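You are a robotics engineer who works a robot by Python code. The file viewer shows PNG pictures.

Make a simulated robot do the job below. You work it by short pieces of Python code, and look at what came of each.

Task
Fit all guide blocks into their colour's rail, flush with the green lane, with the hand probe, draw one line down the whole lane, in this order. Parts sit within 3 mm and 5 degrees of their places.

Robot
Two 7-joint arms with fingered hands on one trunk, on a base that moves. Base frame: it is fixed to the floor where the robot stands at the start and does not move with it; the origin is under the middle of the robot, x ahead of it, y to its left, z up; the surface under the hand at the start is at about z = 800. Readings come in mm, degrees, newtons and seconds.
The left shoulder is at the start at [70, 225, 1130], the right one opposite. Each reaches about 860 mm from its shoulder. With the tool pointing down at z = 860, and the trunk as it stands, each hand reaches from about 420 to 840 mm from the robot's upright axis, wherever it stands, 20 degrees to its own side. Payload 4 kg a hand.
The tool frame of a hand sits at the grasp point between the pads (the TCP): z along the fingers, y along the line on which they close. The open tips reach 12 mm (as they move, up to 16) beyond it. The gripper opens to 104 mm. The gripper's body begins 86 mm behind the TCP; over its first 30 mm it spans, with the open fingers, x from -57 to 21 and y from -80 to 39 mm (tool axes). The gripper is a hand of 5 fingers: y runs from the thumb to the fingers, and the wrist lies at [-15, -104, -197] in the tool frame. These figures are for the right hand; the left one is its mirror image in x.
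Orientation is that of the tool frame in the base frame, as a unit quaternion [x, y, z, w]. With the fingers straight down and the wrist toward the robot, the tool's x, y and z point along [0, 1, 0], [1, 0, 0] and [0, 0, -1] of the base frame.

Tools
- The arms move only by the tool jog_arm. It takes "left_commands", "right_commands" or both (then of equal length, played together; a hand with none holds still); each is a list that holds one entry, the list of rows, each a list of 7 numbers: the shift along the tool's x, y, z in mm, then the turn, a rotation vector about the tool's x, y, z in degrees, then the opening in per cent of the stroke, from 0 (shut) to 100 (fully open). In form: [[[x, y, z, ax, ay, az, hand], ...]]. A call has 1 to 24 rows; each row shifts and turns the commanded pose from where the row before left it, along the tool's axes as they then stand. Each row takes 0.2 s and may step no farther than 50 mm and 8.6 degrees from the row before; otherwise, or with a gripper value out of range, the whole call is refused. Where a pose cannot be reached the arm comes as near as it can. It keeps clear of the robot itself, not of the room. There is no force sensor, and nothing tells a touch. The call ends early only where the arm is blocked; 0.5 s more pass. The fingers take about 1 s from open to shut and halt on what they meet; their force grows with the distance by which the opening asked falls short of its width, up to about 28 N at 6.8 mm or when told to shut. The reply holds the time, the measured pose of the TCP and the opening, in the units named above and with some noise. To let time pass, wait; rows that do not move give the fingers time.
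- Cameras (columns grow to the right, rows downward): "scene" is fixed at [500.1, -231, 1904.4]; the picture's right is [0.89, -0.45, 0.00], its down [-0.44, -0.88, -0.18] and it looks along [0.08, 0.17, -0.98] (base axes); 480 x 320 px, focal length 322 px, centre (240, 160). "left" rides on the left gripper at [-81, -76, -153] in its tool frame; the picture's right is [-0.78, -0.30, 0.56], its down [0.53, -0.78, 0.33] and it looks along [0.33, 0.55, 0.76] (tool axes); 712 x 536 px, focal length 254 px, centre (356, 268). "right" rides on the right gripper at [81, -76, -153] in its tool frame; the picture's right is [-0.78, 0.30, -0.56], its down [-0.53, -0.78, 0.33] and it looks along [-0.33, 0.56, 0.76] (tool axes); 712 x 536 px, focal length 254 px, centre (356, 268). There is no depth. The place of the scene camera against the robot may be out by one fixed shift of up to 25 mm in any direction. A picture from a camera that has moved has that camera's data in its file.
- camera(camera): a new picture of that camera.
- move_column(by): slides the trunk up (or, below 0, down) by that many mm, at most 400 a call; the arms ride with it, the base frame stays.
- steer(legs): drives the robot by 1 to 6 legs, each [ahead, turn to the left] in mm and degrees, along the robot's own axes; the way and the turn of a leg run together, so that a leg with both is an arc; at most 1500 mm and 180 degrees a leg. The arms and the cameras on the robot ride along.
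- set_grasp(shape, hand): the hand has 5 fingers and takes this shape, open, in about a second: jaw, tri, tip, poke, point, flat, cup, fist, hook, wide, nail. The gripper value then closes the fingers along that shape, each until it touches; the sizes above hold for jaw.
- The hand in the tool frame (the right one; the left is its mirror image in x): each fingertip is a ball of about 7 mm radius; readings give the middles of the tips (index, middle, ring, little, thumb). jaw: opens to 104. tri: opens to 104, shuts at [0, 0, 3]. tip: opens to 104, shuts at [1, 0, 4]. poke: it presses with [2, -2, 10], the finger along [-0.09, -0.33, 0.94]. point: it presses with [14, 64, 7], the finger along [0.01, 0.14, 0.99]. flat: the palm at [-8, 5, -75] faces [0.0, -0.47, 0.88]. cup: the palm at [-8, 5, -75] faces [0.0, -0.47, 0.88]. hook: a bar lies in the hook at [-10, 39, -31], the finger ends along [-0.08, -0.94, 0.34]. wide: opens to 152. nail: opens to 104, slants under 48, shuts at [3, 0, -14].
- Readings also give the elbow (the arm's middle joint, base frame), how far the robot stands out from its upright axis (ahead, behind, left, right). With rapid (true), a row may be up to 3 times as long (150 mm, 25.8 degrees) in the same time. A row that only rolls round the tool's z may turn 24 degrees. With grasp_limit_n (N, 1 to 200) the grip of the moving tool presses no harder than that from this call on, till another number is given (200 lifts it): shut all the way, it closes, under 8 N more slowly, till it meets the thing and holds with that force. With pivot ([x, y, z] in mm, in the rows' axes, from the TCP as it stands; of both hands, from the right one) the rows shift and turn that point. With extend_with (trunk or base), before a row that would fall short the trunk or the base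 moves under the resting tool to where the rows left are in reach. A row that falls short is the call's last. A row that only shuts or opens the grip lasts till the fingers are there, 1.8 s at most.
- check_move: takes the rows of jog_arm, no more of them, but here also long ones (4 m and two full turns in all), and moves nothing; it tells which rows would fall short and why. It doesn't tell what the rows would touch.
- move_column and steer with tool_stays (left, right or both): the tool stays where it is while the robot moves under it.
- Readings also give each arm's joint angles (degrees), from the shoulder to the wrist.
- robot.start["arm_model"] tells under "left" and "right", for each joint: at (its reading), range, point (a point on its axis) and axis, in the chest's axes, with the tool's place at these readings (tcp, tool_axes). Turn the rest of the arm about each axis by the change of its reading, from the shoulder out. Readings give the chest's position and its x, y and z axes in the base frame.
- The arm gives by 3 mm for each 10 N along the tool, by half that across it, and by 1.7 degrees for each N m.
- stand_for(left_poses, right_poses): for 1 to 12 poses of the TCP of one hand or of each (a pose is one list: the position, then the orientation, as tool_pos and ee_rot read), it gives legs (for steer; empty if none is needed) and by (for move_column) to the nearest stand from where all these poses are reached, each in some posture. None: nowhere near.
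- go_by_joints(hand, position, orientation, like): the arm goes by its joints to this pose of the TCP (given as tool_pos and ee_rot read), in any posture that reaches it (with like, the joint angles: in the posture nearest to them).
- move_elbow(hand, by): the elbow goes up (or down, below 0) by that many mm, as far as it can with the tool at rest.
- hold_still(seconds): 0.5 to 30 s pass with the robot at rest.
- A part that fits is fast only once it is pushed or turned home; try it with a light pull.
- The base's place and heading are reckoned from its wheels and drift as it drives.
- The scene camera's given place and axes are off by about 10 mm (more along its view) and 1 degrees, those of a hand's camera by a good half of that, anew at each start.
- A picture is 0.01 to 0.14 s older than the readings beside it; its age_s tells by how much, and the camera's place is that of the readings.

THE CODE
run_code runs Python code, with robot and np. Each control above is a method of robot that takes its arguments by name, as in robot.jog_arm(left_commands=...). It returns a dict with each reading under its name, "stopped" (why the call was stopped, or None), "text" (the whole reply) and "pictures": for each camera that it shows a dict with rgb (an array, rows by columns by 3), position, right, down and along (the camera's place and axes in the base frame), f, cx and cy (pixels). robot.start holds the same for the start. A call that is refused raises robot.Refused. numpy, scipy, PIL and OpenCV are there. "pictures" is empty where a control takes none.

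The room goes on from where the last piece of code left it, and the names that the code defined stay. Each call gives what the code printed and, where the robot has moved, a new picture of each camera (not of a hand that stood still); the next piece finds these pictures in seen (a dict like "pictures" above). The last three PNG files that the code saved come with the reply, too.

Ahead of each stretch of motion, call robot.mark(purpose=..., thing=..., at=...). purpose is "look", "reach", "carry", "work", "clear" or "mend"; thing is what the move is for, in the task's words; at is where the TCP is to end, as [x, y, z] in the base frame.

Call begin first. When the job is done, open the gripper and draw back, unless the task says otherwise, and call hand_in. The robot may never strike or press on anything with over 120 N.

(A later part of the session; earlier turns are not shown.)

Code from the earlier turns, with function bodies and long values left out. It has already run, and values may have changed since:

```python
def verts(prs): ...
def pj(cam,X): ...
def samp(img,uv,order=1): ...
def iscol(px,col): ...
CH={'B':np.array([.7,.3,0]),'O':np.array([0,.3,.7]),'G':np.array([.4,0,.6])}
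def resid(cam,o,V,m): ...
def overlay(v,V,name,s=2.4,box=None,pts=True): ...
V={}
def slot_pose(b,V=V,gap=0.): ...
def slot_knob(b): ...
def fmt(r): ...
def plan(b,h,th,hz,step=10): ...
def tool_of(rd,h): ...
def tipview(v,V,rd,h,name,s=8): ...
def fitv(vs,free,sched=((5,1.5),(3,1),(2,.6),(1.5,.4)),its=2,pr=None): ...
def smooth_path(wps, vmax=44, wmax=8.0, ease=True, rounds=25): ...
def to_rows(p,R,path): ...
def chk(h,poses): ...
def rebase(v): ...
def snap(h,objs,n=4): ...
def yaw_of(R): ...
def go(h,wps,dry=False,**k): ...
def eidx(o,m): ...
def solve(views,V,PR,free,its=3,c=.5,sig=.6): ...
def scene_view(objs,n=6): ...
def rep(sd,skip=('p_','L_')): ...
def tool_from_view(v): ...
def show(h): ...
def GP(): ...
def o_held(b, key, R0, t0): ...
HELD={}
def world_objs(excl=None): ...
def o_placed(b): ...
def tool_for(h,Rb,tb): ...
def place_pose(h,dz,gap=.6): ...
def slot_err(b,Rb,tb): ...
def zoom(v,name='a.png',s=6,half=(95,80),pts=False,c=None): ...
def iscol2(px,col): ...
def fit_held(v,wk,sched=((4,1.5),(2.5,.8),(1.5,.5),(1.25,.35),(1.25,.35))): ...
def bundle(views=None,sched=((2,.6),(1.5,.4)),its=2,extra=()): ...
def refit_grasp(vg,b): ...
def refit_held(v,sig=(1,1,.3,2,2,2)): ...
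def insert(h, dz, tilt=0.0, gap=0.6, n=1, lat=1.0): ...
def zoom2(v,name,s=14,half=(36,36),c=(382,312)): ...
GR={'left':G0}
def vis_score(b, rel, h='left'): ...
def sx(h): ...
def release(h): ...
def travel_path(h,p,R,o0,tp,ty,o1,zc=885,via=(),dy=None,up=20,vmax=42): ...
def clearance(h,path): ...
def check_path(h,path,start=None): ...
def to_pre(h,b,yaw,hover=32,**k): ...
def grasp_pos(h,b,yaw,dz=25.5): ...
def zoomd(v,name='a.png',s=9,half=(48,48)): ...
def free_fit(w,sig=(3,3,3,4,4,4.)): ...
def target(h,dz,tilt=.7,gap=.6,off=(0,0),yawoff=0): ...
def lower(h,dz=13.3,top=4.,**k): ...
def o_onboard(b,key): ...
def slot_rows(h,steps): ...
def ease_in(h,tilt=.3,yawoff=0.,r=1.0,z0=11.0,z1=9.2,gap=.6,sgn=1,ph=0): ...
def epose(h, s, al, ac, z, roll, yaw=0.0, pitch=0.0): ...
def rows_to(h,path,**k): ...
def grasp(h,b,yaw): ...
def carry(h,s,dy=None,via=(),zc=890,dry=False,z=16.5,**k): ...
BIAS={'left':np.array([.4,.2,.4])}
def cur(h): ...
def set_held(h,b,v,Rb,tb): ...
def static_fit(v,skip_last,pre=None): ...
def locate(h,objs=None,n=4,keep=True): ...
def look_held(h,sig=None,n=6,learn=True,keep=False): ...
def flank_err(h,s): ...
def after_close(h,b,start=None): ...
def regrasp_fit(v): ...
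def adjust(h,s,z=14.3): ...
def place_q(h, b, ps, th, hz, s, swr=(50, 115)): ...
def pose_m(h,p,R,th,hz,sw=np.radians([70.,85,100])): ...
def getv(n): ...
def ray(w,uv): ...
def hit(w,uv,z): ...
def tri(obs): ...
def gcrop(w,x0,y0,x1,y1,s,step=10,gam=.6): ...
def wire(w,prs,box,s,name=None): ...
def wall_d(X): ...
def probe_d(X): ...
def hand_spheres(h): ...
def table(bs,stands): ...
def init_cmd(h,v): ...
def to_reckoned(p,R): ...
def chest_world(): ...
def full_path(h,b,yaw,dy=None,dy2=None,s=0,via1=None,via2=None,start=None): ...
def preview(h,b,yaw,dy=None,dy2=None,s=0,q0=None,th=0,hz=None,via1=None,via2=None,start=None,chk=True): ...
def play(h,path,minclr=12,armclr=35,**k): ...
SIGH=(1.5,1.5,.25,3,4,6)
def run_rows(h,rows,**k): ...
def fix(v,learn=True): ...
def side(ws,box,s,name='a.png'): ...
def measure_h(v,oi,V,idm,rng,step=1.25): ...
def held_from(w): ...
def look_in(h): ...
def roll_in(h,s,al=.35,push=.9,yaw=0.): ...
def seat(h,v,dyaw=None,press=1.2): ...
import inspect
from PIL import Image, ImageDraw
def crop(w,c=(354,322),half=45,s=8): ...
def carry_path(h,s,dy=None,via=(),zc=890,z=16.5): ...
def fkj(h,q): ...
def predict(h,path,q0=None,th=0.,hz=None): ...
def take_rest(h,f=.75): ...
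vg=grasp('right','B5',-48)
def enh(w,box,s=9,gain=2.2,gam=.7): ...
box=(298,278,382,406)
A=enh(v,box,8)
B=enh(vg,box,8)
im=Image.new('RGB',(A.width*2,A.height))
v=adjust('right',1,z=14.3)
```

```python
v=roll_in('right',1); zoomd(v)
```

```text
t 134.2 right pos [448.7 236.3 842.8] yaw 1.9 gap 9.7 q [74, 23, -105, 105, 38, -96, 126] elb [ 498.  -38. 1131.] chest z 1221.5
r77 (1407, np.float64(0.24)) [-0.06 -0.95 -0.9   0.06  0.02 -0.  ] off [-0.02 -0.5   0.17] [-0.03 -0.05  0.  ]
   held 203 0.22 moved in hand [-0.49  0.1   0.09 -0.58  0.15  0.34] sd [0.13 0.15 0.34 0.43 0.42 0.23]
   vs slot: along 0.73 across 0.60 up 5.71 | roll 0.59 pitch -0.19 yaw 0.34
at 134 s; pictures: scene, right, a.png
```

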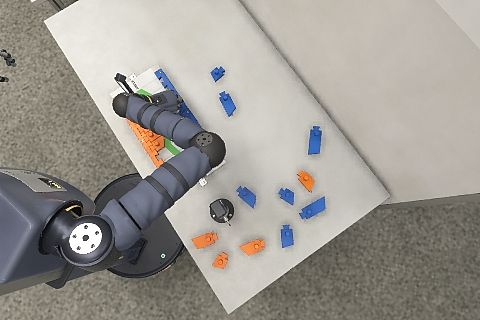

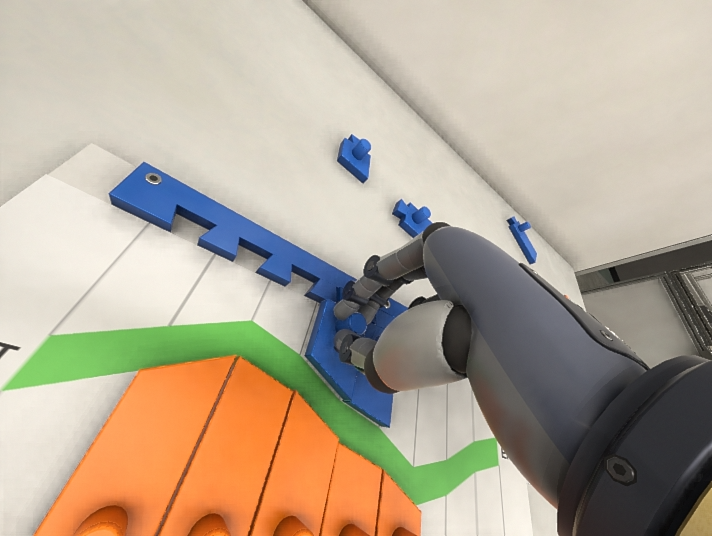

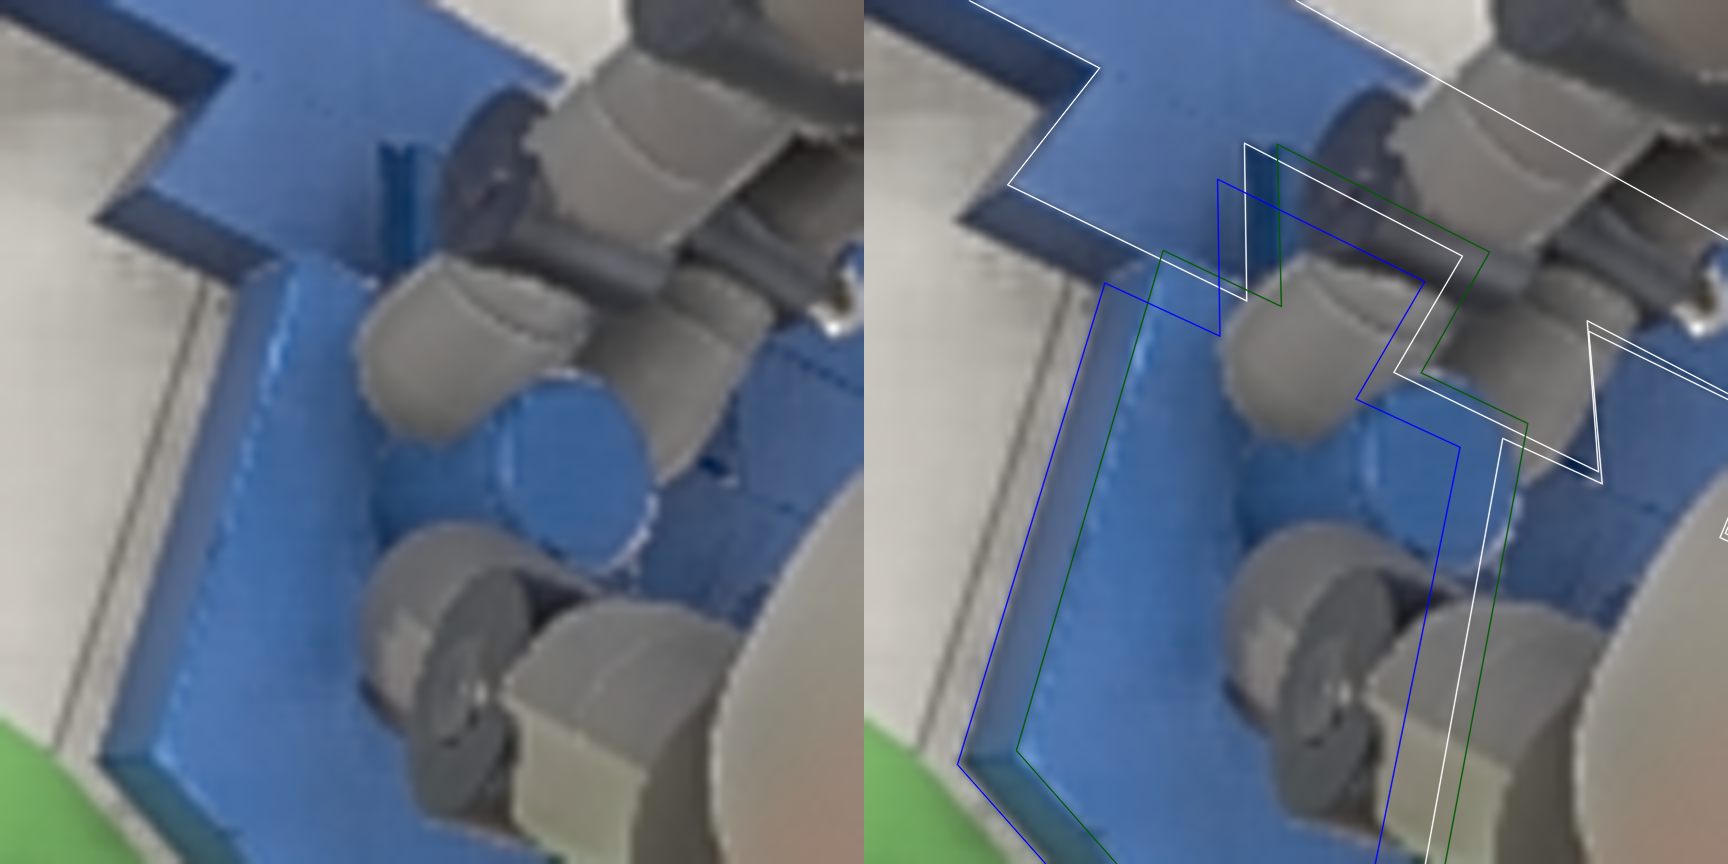

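```python
v=seat('right',v); zoomd(v); BB=BIAS['right'].copy()
for yaw in (-30,-20,-10,60,70):
    F,_=preview('right','B2',yaw,s=1)
```

```text
t 135.3 right pos [448.4 237.  835.5] yaw 2.1 gap 9.7 q [74, 23, -106, 105, 38, -95, 127] elb [ 496.  -34. 1130.] chest z 1219.7
r78 (1418, np.float64(0.26)) [ 0.8  -1.55  0.37  0.    0.05 -0.09] off [ 0.44 -0.37  0.9 ] [ 0.07 -0.13  0.36]
   held 134 0.18 moved in hand [-0.03 -0.29  0.01 -1.47 -1.21  0.99] sd [0.15 0.18 0.4  0.48 0.72 0.36]
   vs slot: along -0.08 across 1.06 up -0.07 | roll 2.13 pitch 0.90 yaw 1.45
B2 pick -30 place -37 rel 135 rows 9 10 hand clr (317, 191) (341, 191) arm clr 156.0 163.0  every row is in reach
     q pick [ 73.   5. -97.  38.  50. -83. 111.] place [  71.   12.  -94.   87.   53. -107.  153.] elbow [ 468.   21. 1110.] min margin [ 91.  28.  42.  36. 108.   2.  19.]
B2 pick -20 place -27 rel 145 rows 9 10 hand clr (317, 188) (340, 188) arm clr 156.0 160.0  every row is in reach
     q pick [ 74.  10. -99.  47.  49. -79. 108.] place [  72.   14.  -97.   91.   49. -104.  147.] elbow [ 475.   12. 1115.] min margin [ 90.  33.  42.  38. 111.   5.  25.]
B2 pick -10 place -17 rel 155 rows 9 10 hand clr (317, 187) (341, 187) arm clr 156.0 159.0  every row is in reach
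     q pick [  75.   14. -100.   55.   47.  -75.  103.] place [  73.   17.  -99.   95.   45. -100.  141.] elbow [ 482.    2. 1121.] min margin [ 90.  35.  42.  38. 114.   9.  31.]
B2 pick 60 place 53 rel -135 rows 11 10 hand clr (307, 176) (262, 176) arm clr 156.0 134.0  every row is in reach
     q pick [  79.   30. -108.   64.   75.  -29.   26.] place [  75.   36. -107.  110.   25.  -56.   88.] elbow [ 516. -102. 1145.] min margin [83. 47. 38. 34. 89. 19. 46.]
B2 pick 70 place 63 rel -125 rows 12 10 hand clr (301, 175) (253, 175) arm clr 155.0 132.0  every row is in reach
     q pick [  77.   30. -105.   60.   92.  -29.   -0.] place [  76.   38. -107.  109.   26.  -47.   78.] elbow [ 518. -115. 1147.] min margin [82. 47. 36. 35. 72. 18. 46.]
at 135 s; pictures: scene, right, a.png
```

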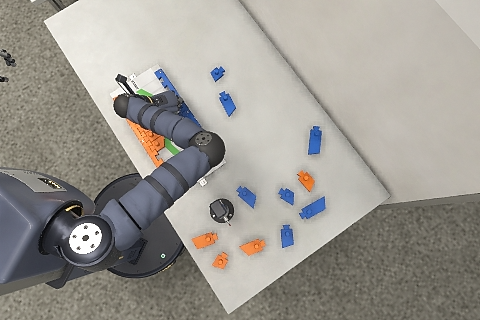

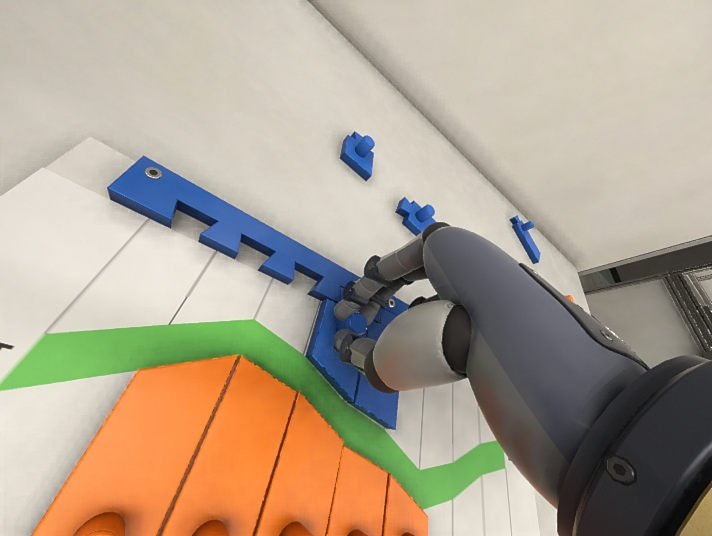

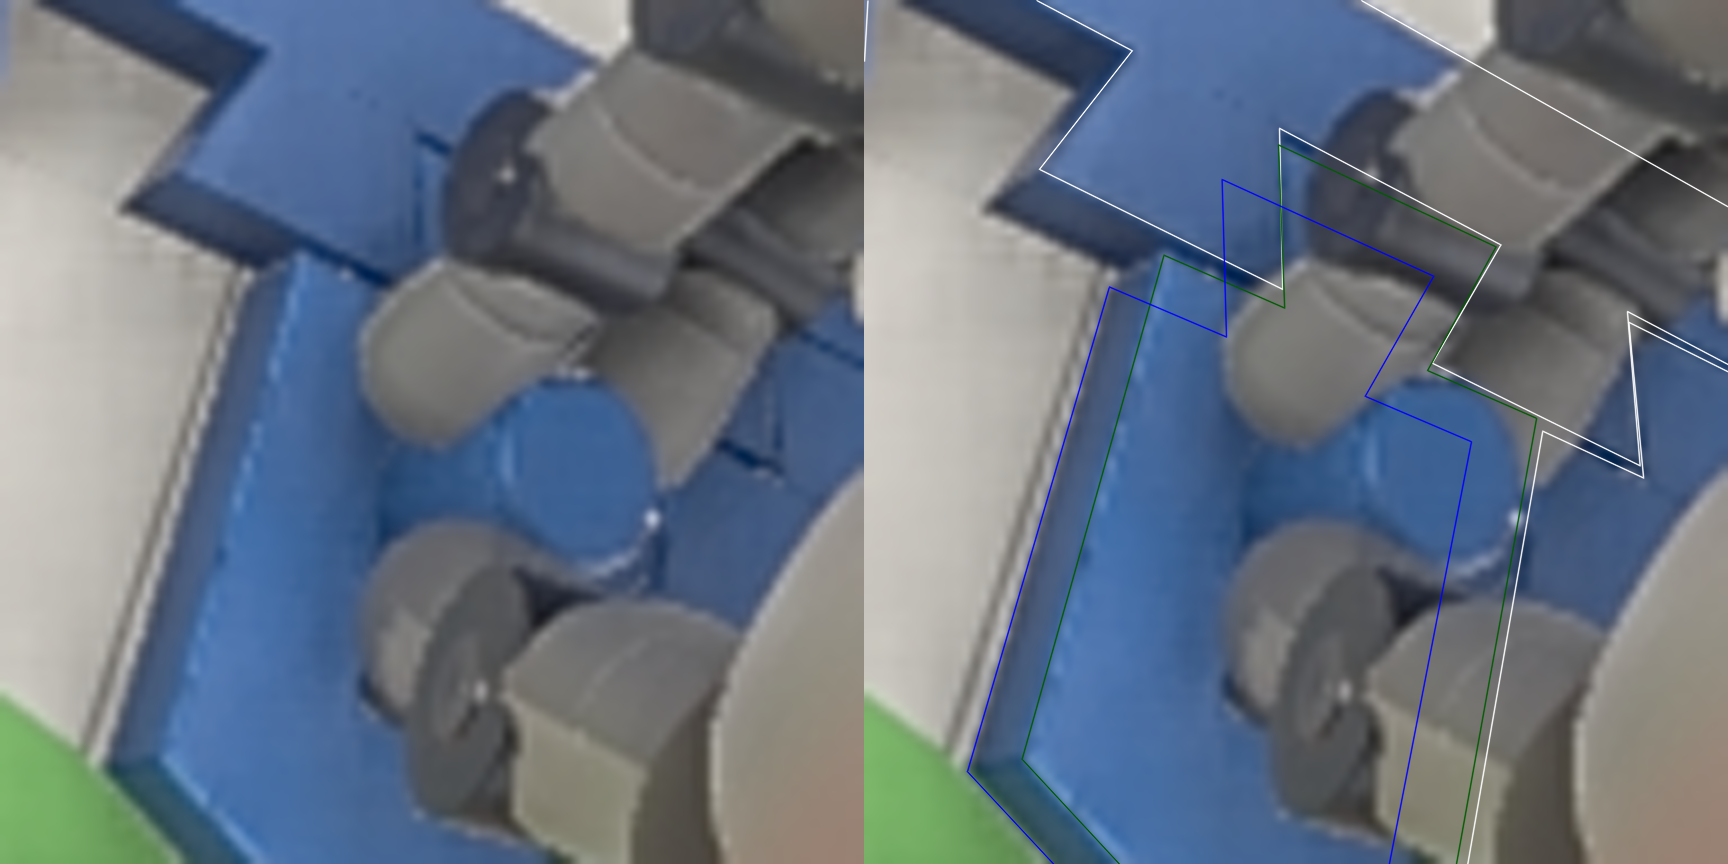

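```python
v=to_pre('right','B2',-12); zoom(v,'a.png',4,(140,110),True)
```

```text
9 rows, clearance probe/wall (317, 187) arm 151 forecast q [ 78.  15. -99.  58.  49. -79. 104.]
t 139.0 right pos [647.7 291.  858.1] yaw -12.6 gap 34.1 q [77, 15, -98, 57, 48, -80, 104] elb [ 483.    9. 1144.] chest z 1223.4
r79 (155, np.float64(0.21)) [ 0.49 -1.37 -0.09  0.01  0.04  0.07] off [-2.58 -1.04 -1.47] [-0.21  0.24  0.04]
block moved [ 0.01 -0.02 -0.21] {}
at 139 s; pictures: scene, right, a.png
```

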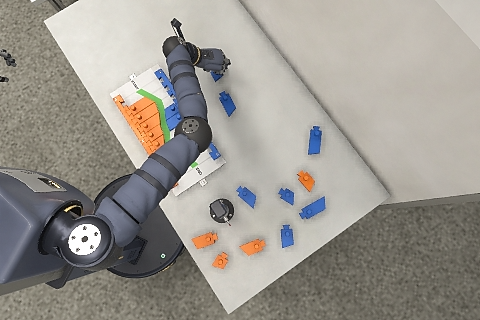

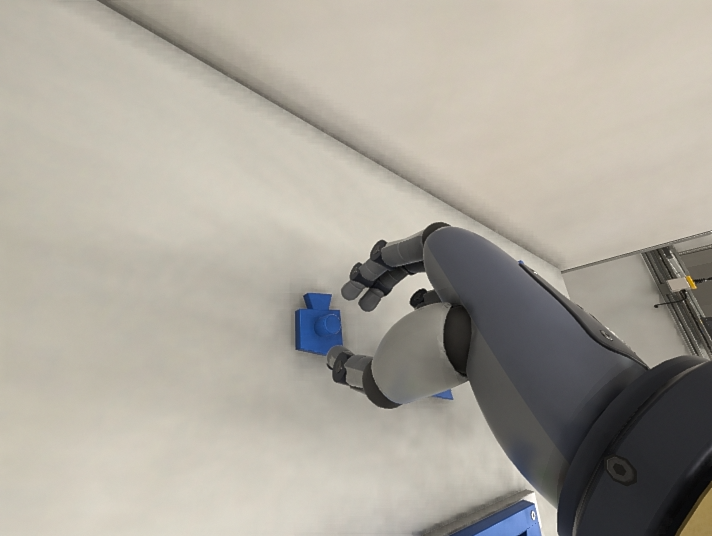

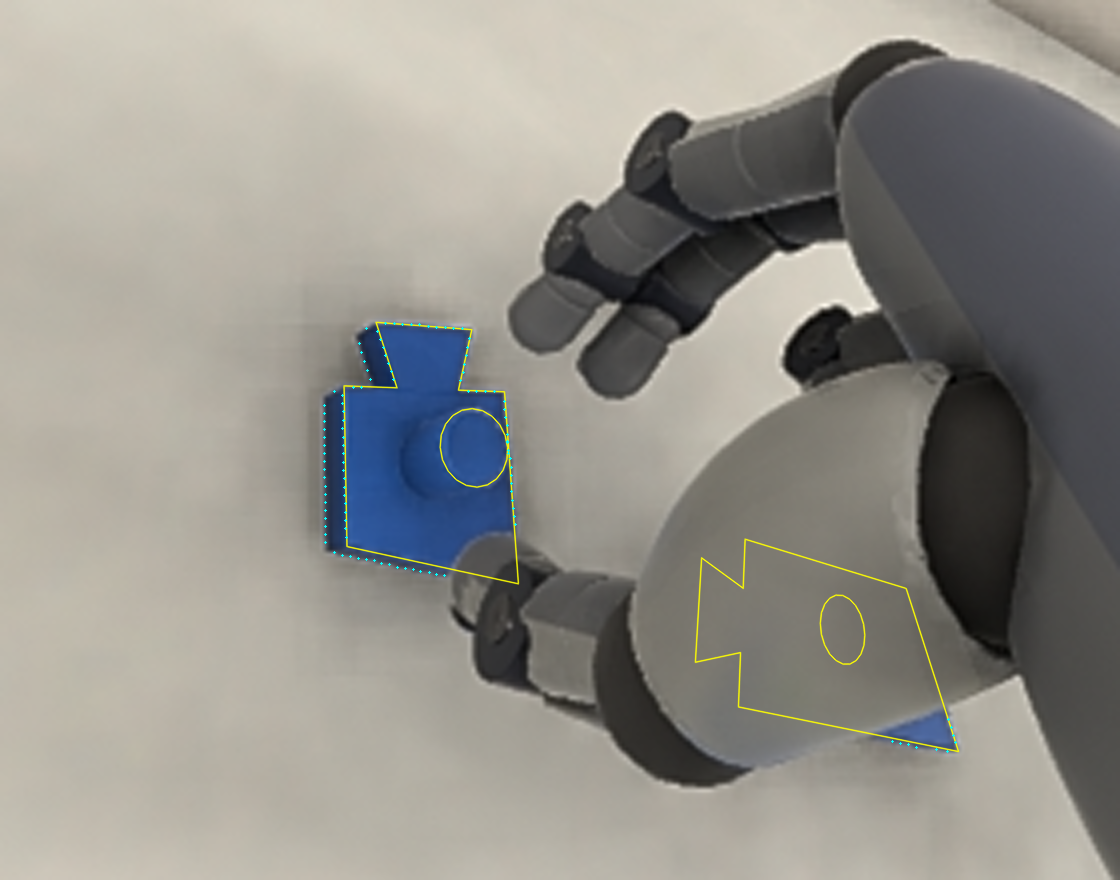

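```python
take_rest('right',.5)
vg=grasp('right','B2',-12); zoom(vg,'a.png',7,(80,80),True)
```

```text
rest [-1.34 -0.52 -0.74] bias [-0.24 -0.07 -0.67]
t 141.2 right pos [650.  291.8 830.1] yaw -12.5 gap 9.7 q [74, 13, -98, 52, 46, -76, 103] elb [ 472.   17. 1127.] chest z 1223.4
   tips [7.3, 12.4, 2.3] [-8.6, 11.7, 4.2] [1.5, -8.7, 1.9]
   fit 142 0.18 knob in tool [0.68 1.16 6.65] sd z 0.37
r81 (63, np.float64(0.16)) [ 1.1  -0.49 -0.74 -0.03 -0.01 -0.02] off [0.21 0.66 1.81] [-0.1  -0.12  0.02] shifted by [0.38 1.1  0.81]
at 141 s; pictures: scene, right, a.png
```

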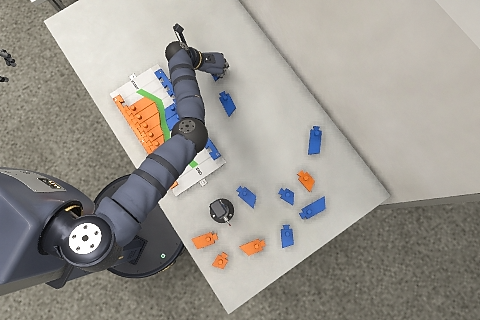

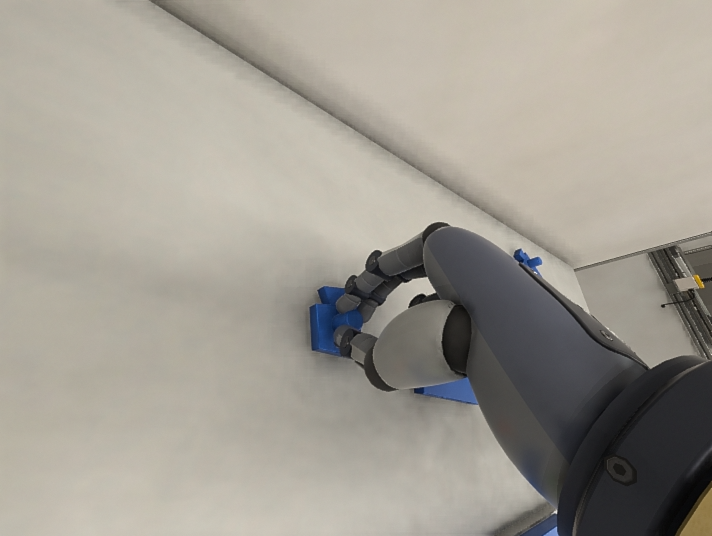

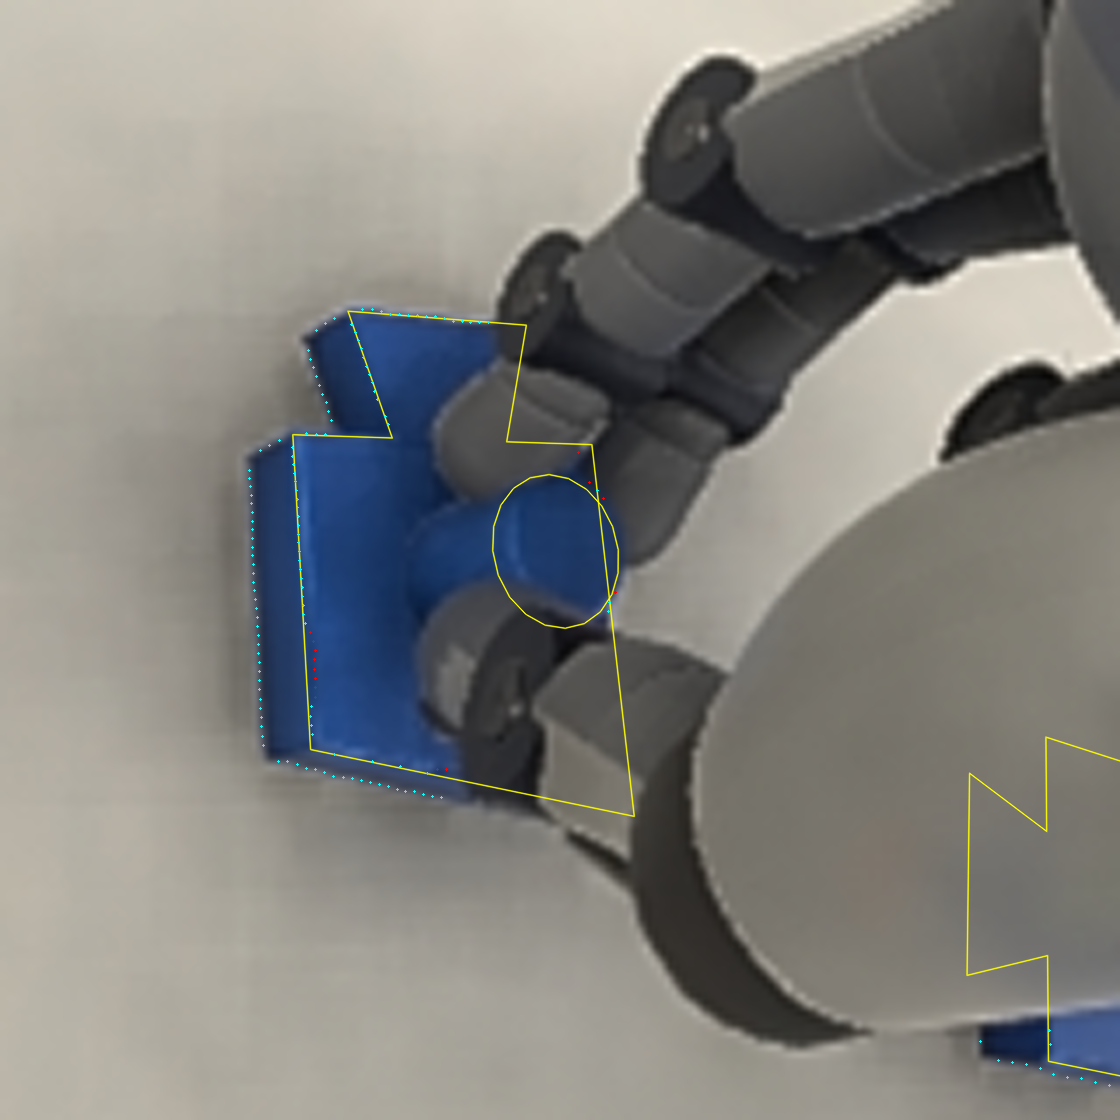

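```python
grasp_pos.__defaults__=(24.7,)
BIAS['right']=BB.copy()
v=carry('right',1,z=16); zoomd(v)
```

```text
9 rows, clearance probe/wall (338, 185) arm 155 forecast q [  71.   16.  -97.   95.   45. -103.  142.]
t 143.5 right pos [442.6 272.2 856.1] yaw -20.5 gap 11.4 q [73, 16, -98, 96, 47, -102, 143] elb [ 483.    1. 1126.] chest z 1218.6
r82 (1182, np.float64(0.26)) [-0.49 -1.43  0.08  0.06  0.06 -0.01] off [-0.64 -0.93  0.47] [-0.03  0.1  -0.07]
   held 85 0.21 moved in hand [ 1.19 -0.76  0.01 -3.3   4.55 -0.87] sd [0.23 0.16 0.25 0.66 1.02 0.46]
   vs slot: along 1.91 across 1.74 up 16.26 | roll -4.35 pitch -5.00 yaw -1.25
   low flank: along 2.18 toward low side 1.84 height 14.93
at 143 s; pictures: scene, right, a.png
```

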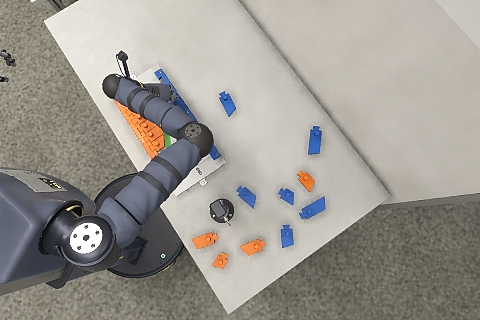

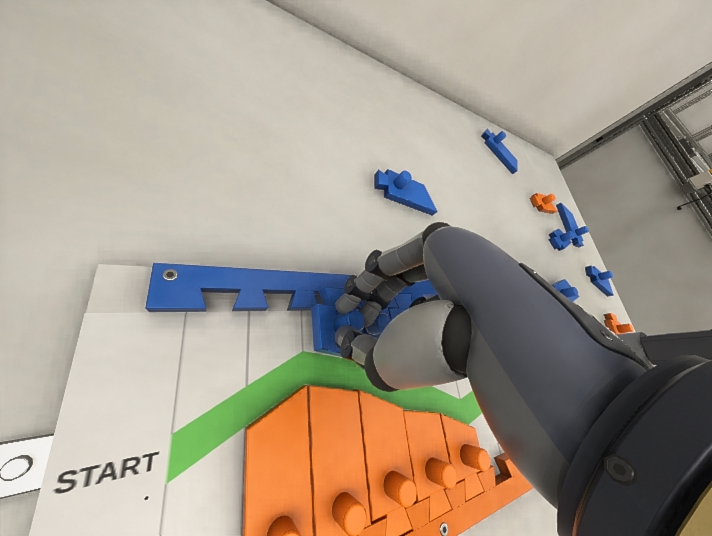

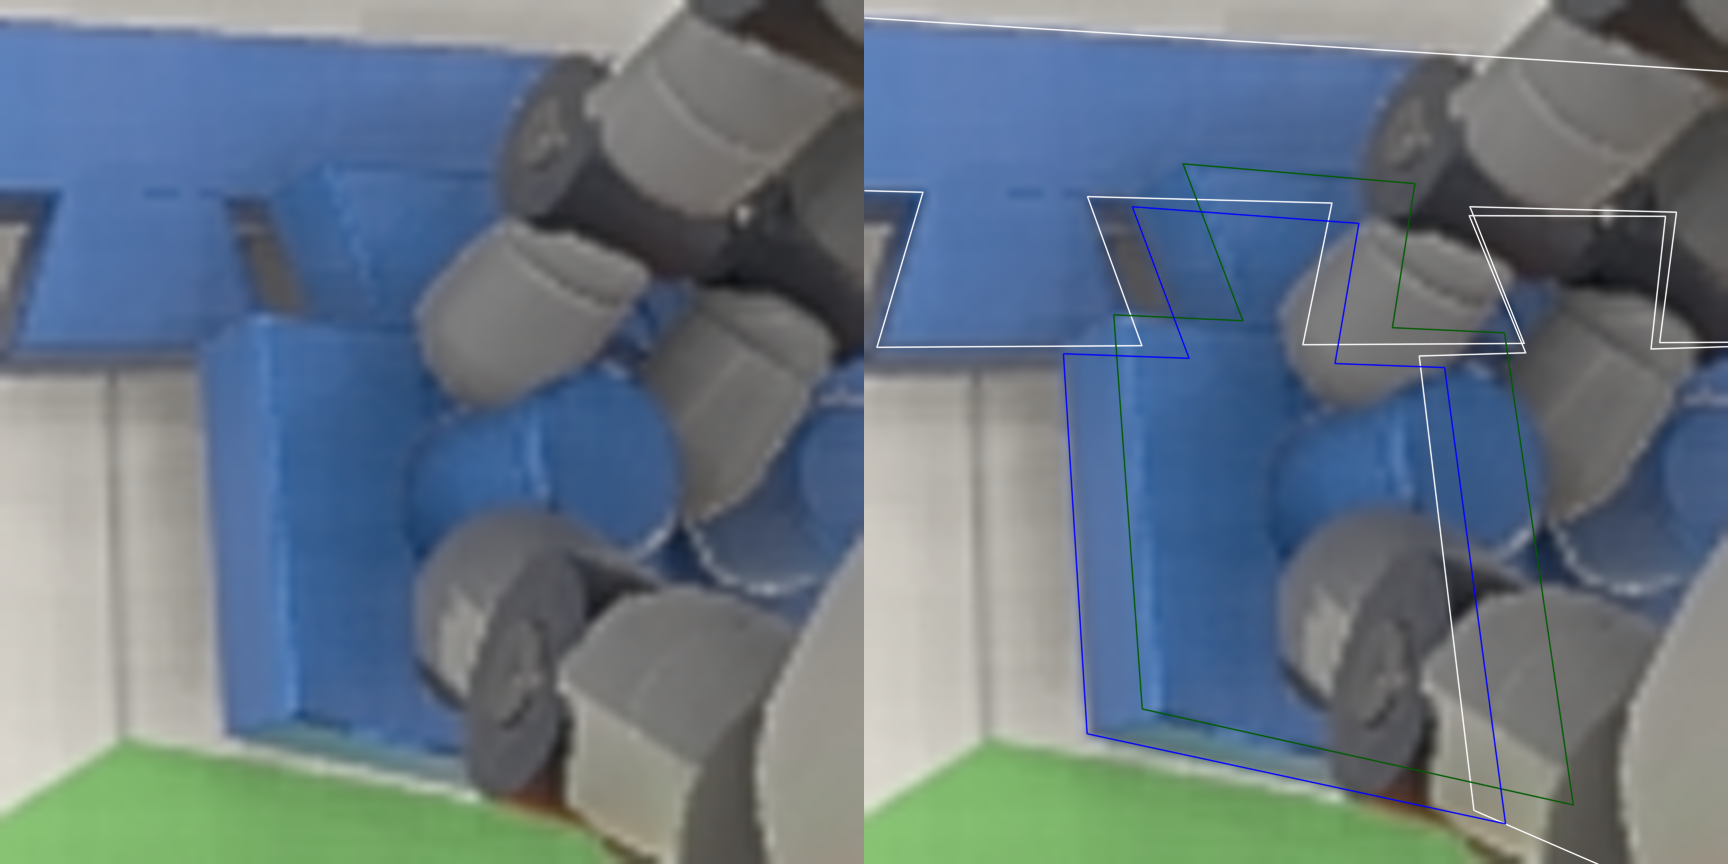

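```python
def cmp2(a,b,box=(298,276,382,366),s=10,name='a.png'):
    ims=[]
    for w in (a,b):
        I=enh(w,box,s); d=ImageDraw.Draw(I); prs,R,t=w.objs[-1].fn(V); c=w.cam(V)
        for poly,z0,z1 in prs:
            for z,col in ((z0,(255,0,0)),(z1,(255,255,0))):
                U=(pj(c,np.c_[poly,np.full(len(poly),z)]@R.T+t)-box[:2]+OFFPX)*s
                for u in (U if len(U)>12 else np.vstack([np.linspace(U[i],U[(i+1)%len(U)],7) for i in range(len(U))])): d.ellipse([u[0]-1.5,u[1]-1.5,u[0]+1.5,u[1]+1.5],fill=col)
        ims.append(I)
    im=Image.new('RGB',(ims[0].width*2,ims[0].height)); im.paste(ims[0],(0,0)); im.paste(ims[1],(ims[0].width,0)); im.save(name)
OFFPX=0.5 if '.5' in inspect.getsource(overlay) else 0
cmp2(vg,v)
```

```text
at 143 s; pictures: a.png
```

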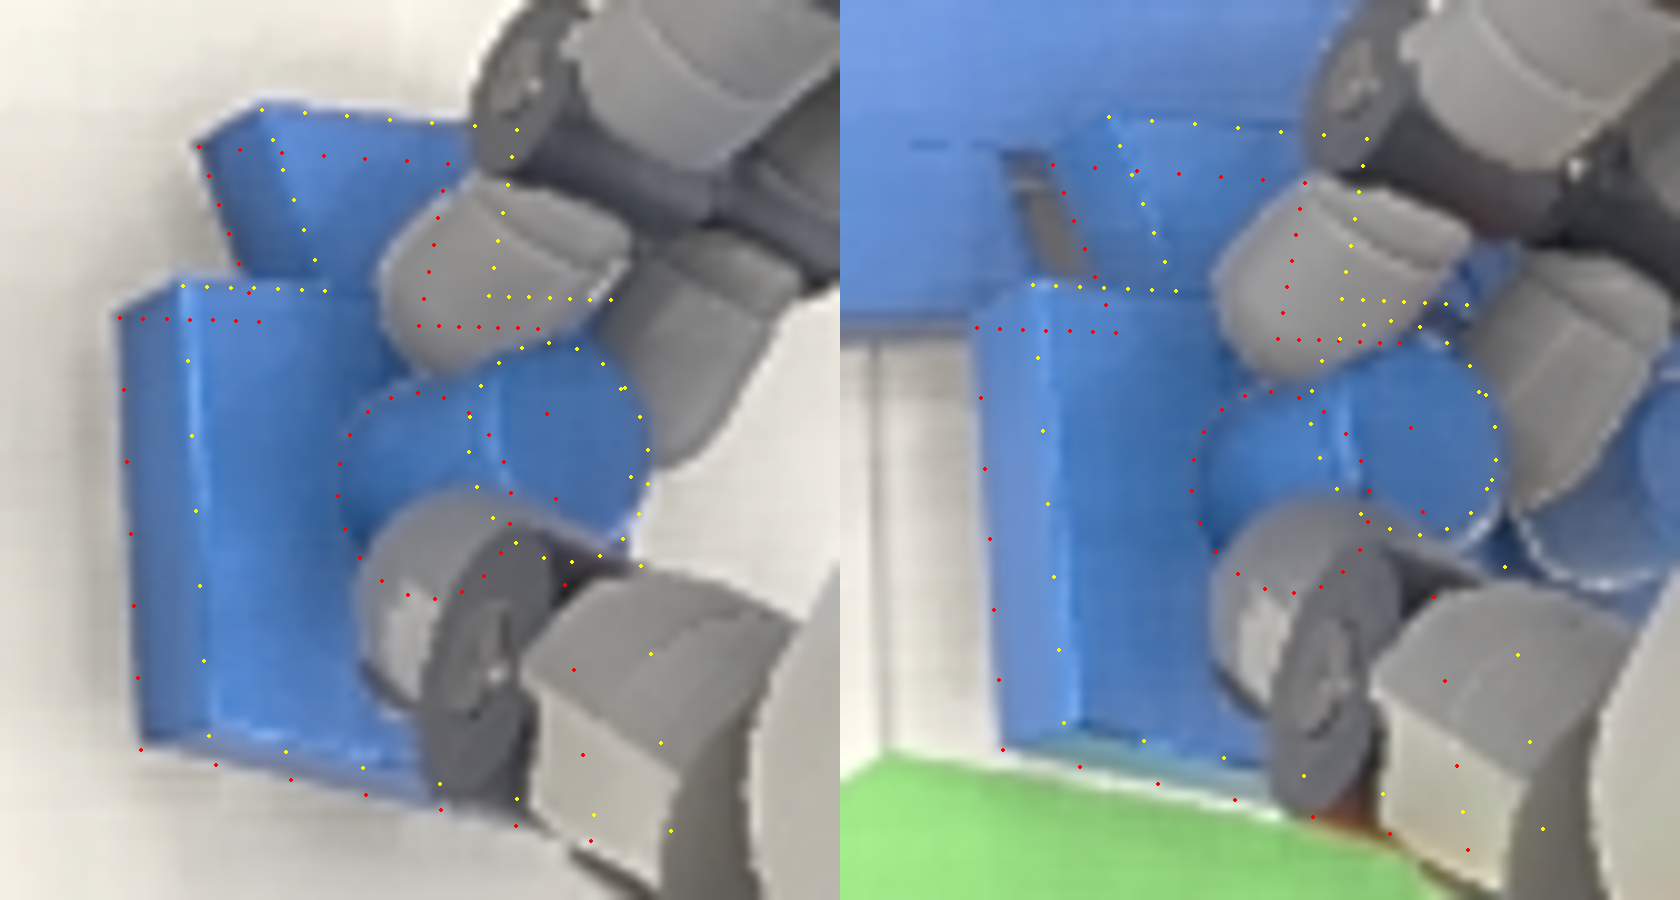

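```python
OFFPX=0
def knob_meas(v,oi,V,rng):
    o=v.objs[oi]; cam=v.cam(V); prs,R,t=o.fn(V); X=verts(prs)@R.T+t; U=pj(cam,X); n=len(prs[1][0]); off=2*len(prs[0][0])+n; c=U[off:off+n].mean(0)
    I=[];J=[];T=[];N=[]
    for i in range(n):
        a,b=off+i,off+(i+1)%n; d=U[b]-U[a]; nn=np.array([-d[1],d[0]])/np.linalg.norm(d); nn*=np.sign(nn@(U[a]-c))
        an=np.degrees(np.arctan2(nn[1],nn[0]*(1 if v.cn=='right' else -1)))
        if -100<an<55:
            for tt in (.17,.5,.83): I.append(a);J.append(b);T.append(tt);N.append(nn)
    I,J,T,N=map(np.array,(I,J,T,N)); uv=pj(cam,X[I]*(1-T[:,None])+X[J]*T[:,None])
    ds=np.arange(-rng-2.25,rng+2.26,.25); px=samp(v.img,uv[:,None]+ds[None,:,None]*N[:,None]); ch=px@CH[o.col]
    sat=px@([-.7,-.3,1.] if o.col=='B' else [1,-.3,-.7])
    def grad(s): g=np.zeros_like(s); g[:,3:-3]=s[:,6:]-s[:,:-6]; return g
    g=grad(ch); ci=iscol2(px,o.col); val=np.zeros_like(ci); val[:,8:-8]=iscol(px,o.col)[:,:-16]&(sat[:,16:]<.45*sat[:,:-16])
    gg=np.where(val,g,0); k=gg.argmax(1); ar=np.arange(len(k)); gm=gg[ar,k]
    good=(gm>12)&(g[ar,k]>=g[ar,np.maximum(k-1,0)])&(g[ar,k]>=g[ar,np.minimum(k+1,len(ds)-1)])
    kk=np.clip(k[:,None]+np.arange(-5,6),0,len(ds)-1); w=np.maximum(g[ar[:,None],kk]-.4*gm[:,None],0)+1e-9; dd=(w*ds[kk]).sum(1)/w.sum(1)
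    return dict(I=I[good],J=J[good],T=T[good],K=np.zeros(good.sum(),int),N=N[good],M=(uv+dd[:,None]*N)[good])
for nme in ('r59','r60','r67','r68','r69','r74','r75','r76','r81','r82'):
    w=getv(nme); oi=len(w.objs)-1; m=knob_meas(w,oi,V,3); r=resid(w.cam(V),w.objs[oi],V,m); an=np.degrees(np.arctan2(m['N'][:,1],m['N'][:,0]))
    print(nme,w.objs[oi].name,len(r),' '.join('%d:%.1f'%(a,r[np.abs(an-a)<15].mean()) for a in (-90,-60,-30,0,30) if (np.abs(an-a)<15).any()))
```

```text
r59 O3 17 -90:-2.3 -30:-0.7 0:-1.1 30:1.1
r60 O3 22 -90:0.2 -60:-1.9 -30:-1.2 0:-0.2 30:0.6
r67 O5 12 -90:-0.8 -30:-0.9 0:-0.8
r68 O5 6 -90:-0.8 -30:-1.4 0:-1.5
r69 O5 8 -90:0.5 -60:1.5 -30:-1.5 0:-1.7
r74 B5 14 -90:-0.8 0:-0.4 30:-0.5
r75 B5 16 -90:-1.2 -60:0.8 -30:-0.7 0:-0.6
r76 B5 12 -90:-0.1 -30:-0.4 0:-0.5
r81 B2 23 -90:-0.2 -30:-1.4 0:-1.1 30:-0.5
r82 B2 16 -90:2.2 -60:1.6 -30:-0.7 0:-2.2 30:-1.4
at 143 s; pictures: none, as the robot has not moved
```

```python
measure_h_old=measure_h
def measure_h(v,oi,V,idm,rng,step=1.25):
    m=measure_h_old(v,oi,V,idm,rng,step); k=knob_meas(v,oi,V,max(rng,2.5))
    if len(k['I'])>=5 and v.cn=='right':
        k['M']=k['M']-.75*k['N']; m={a:np.concatenate([m[a],k[a],k[a]]) for a in m}
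    return m
def redo_held(v,sig=None):
    h=v.cn; HELD[h]=GR[h]; v.err=refit_held(v,sig or SIGH)
redo_held(v); flank_err('right',1); cmp2(vg,v)
```

```text
held 115 0.22 moved in hand [ 0.64 -0.85  0.01 -2.79  1.59  0.3 ] sd [0.12 0.13 0.24 0.47 0.55 0.32]
   vs slot: along 1.37 across 1.40 up 17.00 | roll -4.45 pitch -2.07 yaw 0.10
   low flank: along 1.37 toward low side 1.35 height 16.01
at 143 s; pictures: a.png
```

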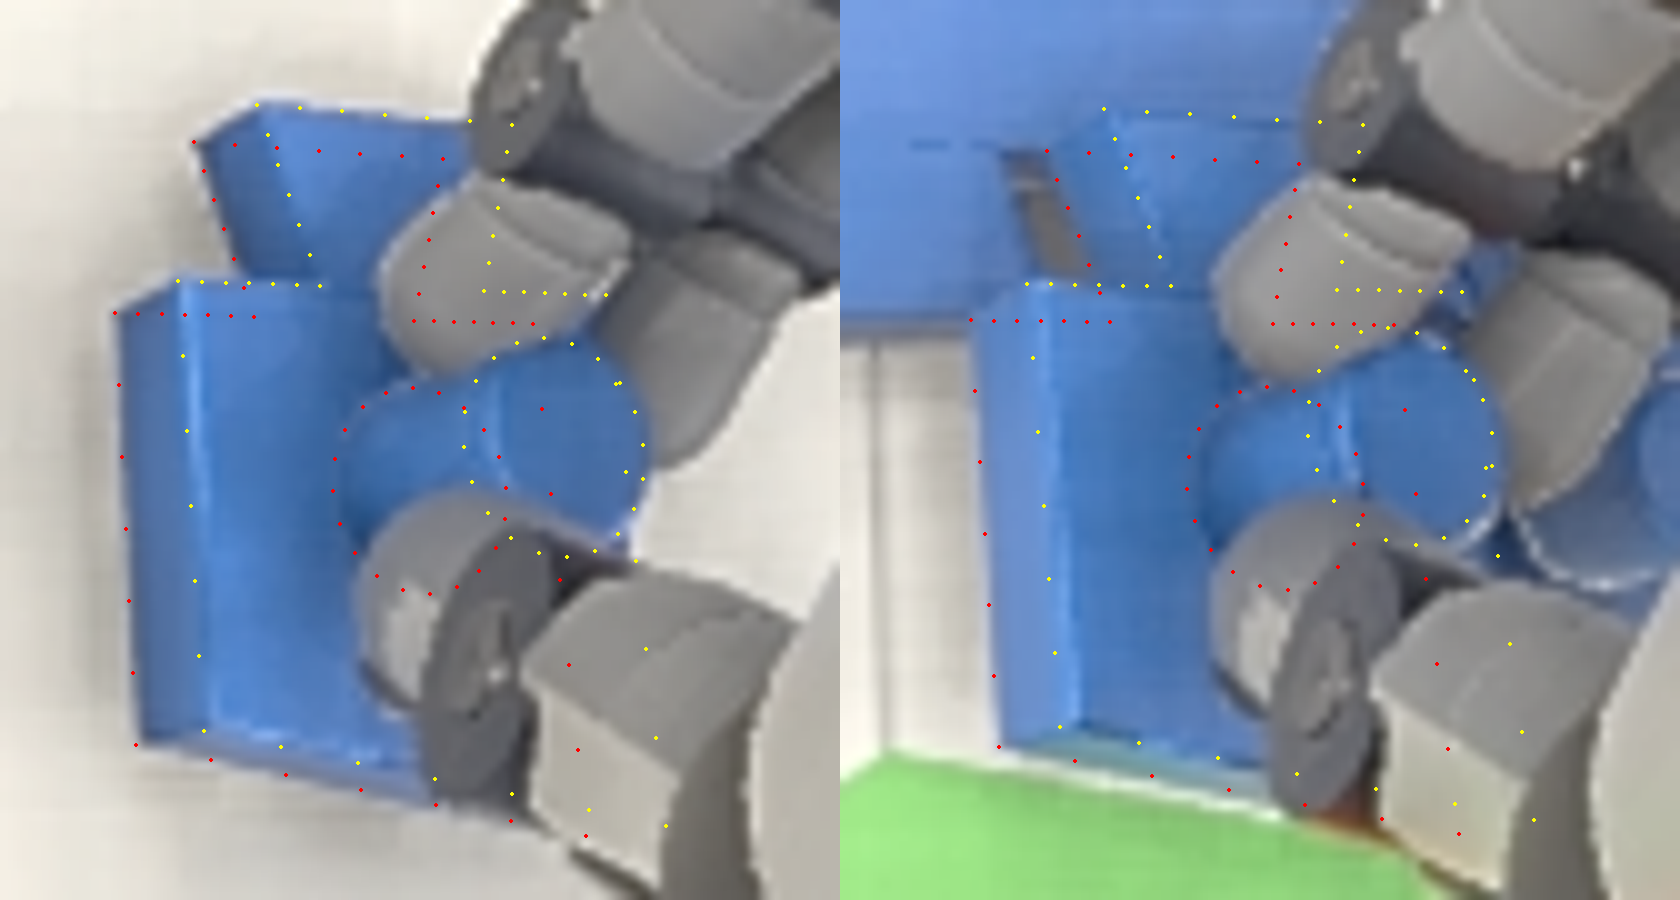

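```python
v=adjust('right',1,z=14.3); cmp2(vg,v)
```

```text
t 144.3 right pos [441.8 273.1 853.1] yaw -20.2 gap 10.7 q [72, 17, -99, 98, 44, -101, 146] elb [ 482.   -6. 1116.] chest z 1218.6
r83 (1184, np.float64(0.25)) [-0.62 -0.42  0.17 -0.01 -0.02  0.02] off [-0.75  0.26 -0.6 ] [0.37 0.06 0.25]
   held 113 0.45 moved in hand [ 0.03 -0.67 -0.06 -0.46  4.38 -1.55] sd [0.13 0.13 0.23 0.58 0.59 0.36]
   vs slot: along 1.91 across -1.67 up 14.22 | roll -10.05 pitch -2.31 yaw -1.81
   low flank: along 2.25 toward low side -1.62 height 12.25
at 144 s; pictures: scene, right, a.png
```

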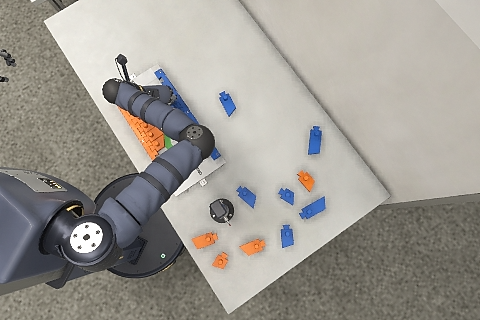

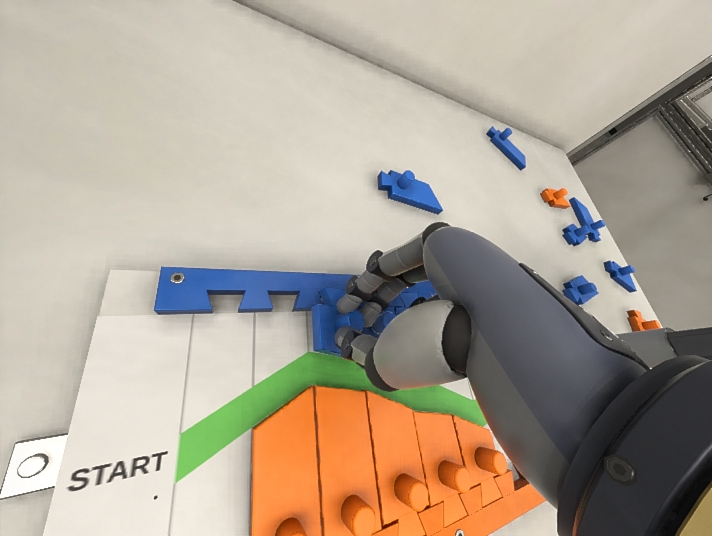

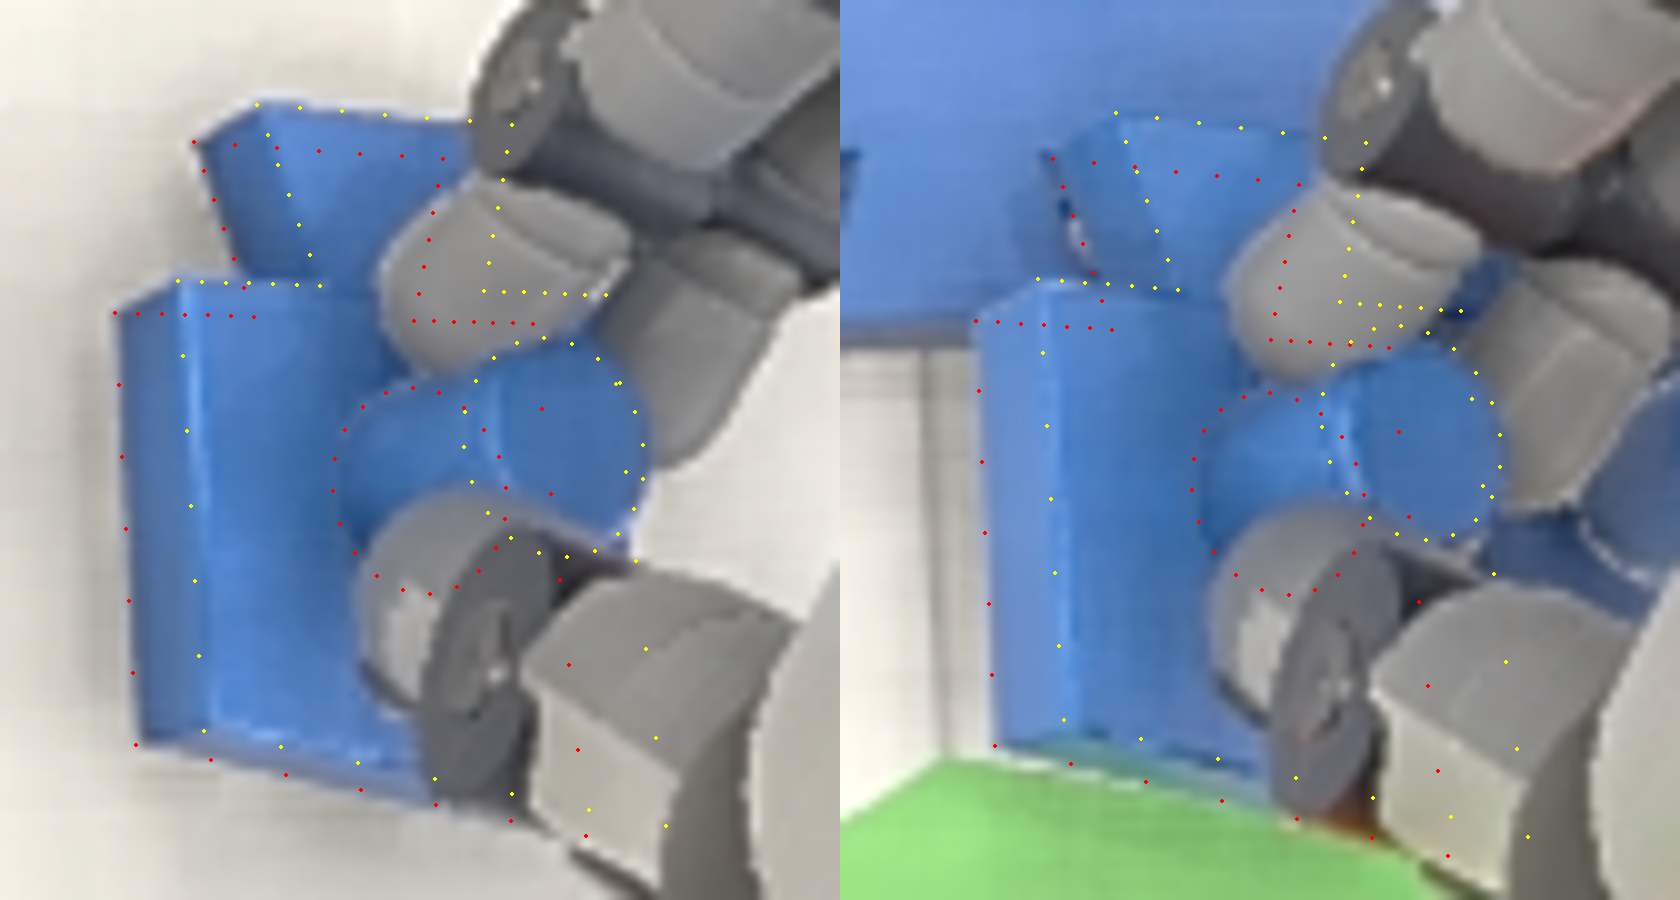

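```python
from scipy.optimize import least_squares
def manual_held(v,vg,feats,sig=(1.5,1.5,.25,2,2,4),sp=.3):
    # feats: list of (point in block frame, pixel shift since the grasp picture)
    h=v.cn; b,Rr,tr=GR[h]; pg,Rg=tool_from_view(vg); p,R=tool_from_view(v); X=np.array([f[0] for f in feats],float); D=np.array([f[1] for f in feats],float)
    U=pj(vg.cam(V),(X@Rr.T+tr)@Rg.T+pg)+D; wk='w_'+v.name; o=o_held(b,wk,R@Rr,p+R@tr); v.objs[-1]=o; cam=v.cam(V)
    def f(w):
        V[wk]=w; _,Rb,tb=o.fn(V); return np.r_[((pj(cam,X@Rb.T+tb)-U)/sp).ravel(),w/np.array(sig)]
    s=least_squares(f,np.zeros(6)); r=f(s.x); _,Rb,tb=o.fn(V); set_held(h,b,v,Rb,tb); print('   manual',s.x.round(2),'res px',(r[:-6]*sp).round(1)); v.err=slot_err(b,Rb,tb)
W_,T_,nk,ew,dp,ku,kr,kh=V['blk']; L=V['L_B2']
manual_held(v,vg,[((-dp,-ew/2,T_),(1.5,1.0)),((-dp,-ew/2,0),(1.7,.7)),((0,-W_/2,T_),(1.5,.5)),((0,-W_/2,0),(2.1,.5)),((L[1],-W_/2,0),(1.9,.7)),((L[1],-W_/2,T_),(2.2,.4)),((ku,0,T_+kh),(1.7,.1)),((ku,0,T_+kh),(1.7,.1))])
flank_err('right',1); cmp2(vg,v)
```

```text
manual [-0.08 -1.37  0.02 -0.62  0.68  0.02] res px [ 0.1 -0.3 -0.   0.1  0.2  0.1 -0.3  0.2  0.2 -0.2 -0.2 -0.  -0.   0.  -0.   0. ]
   vs slot: along 1.42 across -2.06 up 15.37 | roll -9.40 pitch 1.18 yaw 0.03
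   low flank: along 1.40 toward low side -2.18 height 13.94
at 144 s; pictures: a.png
```

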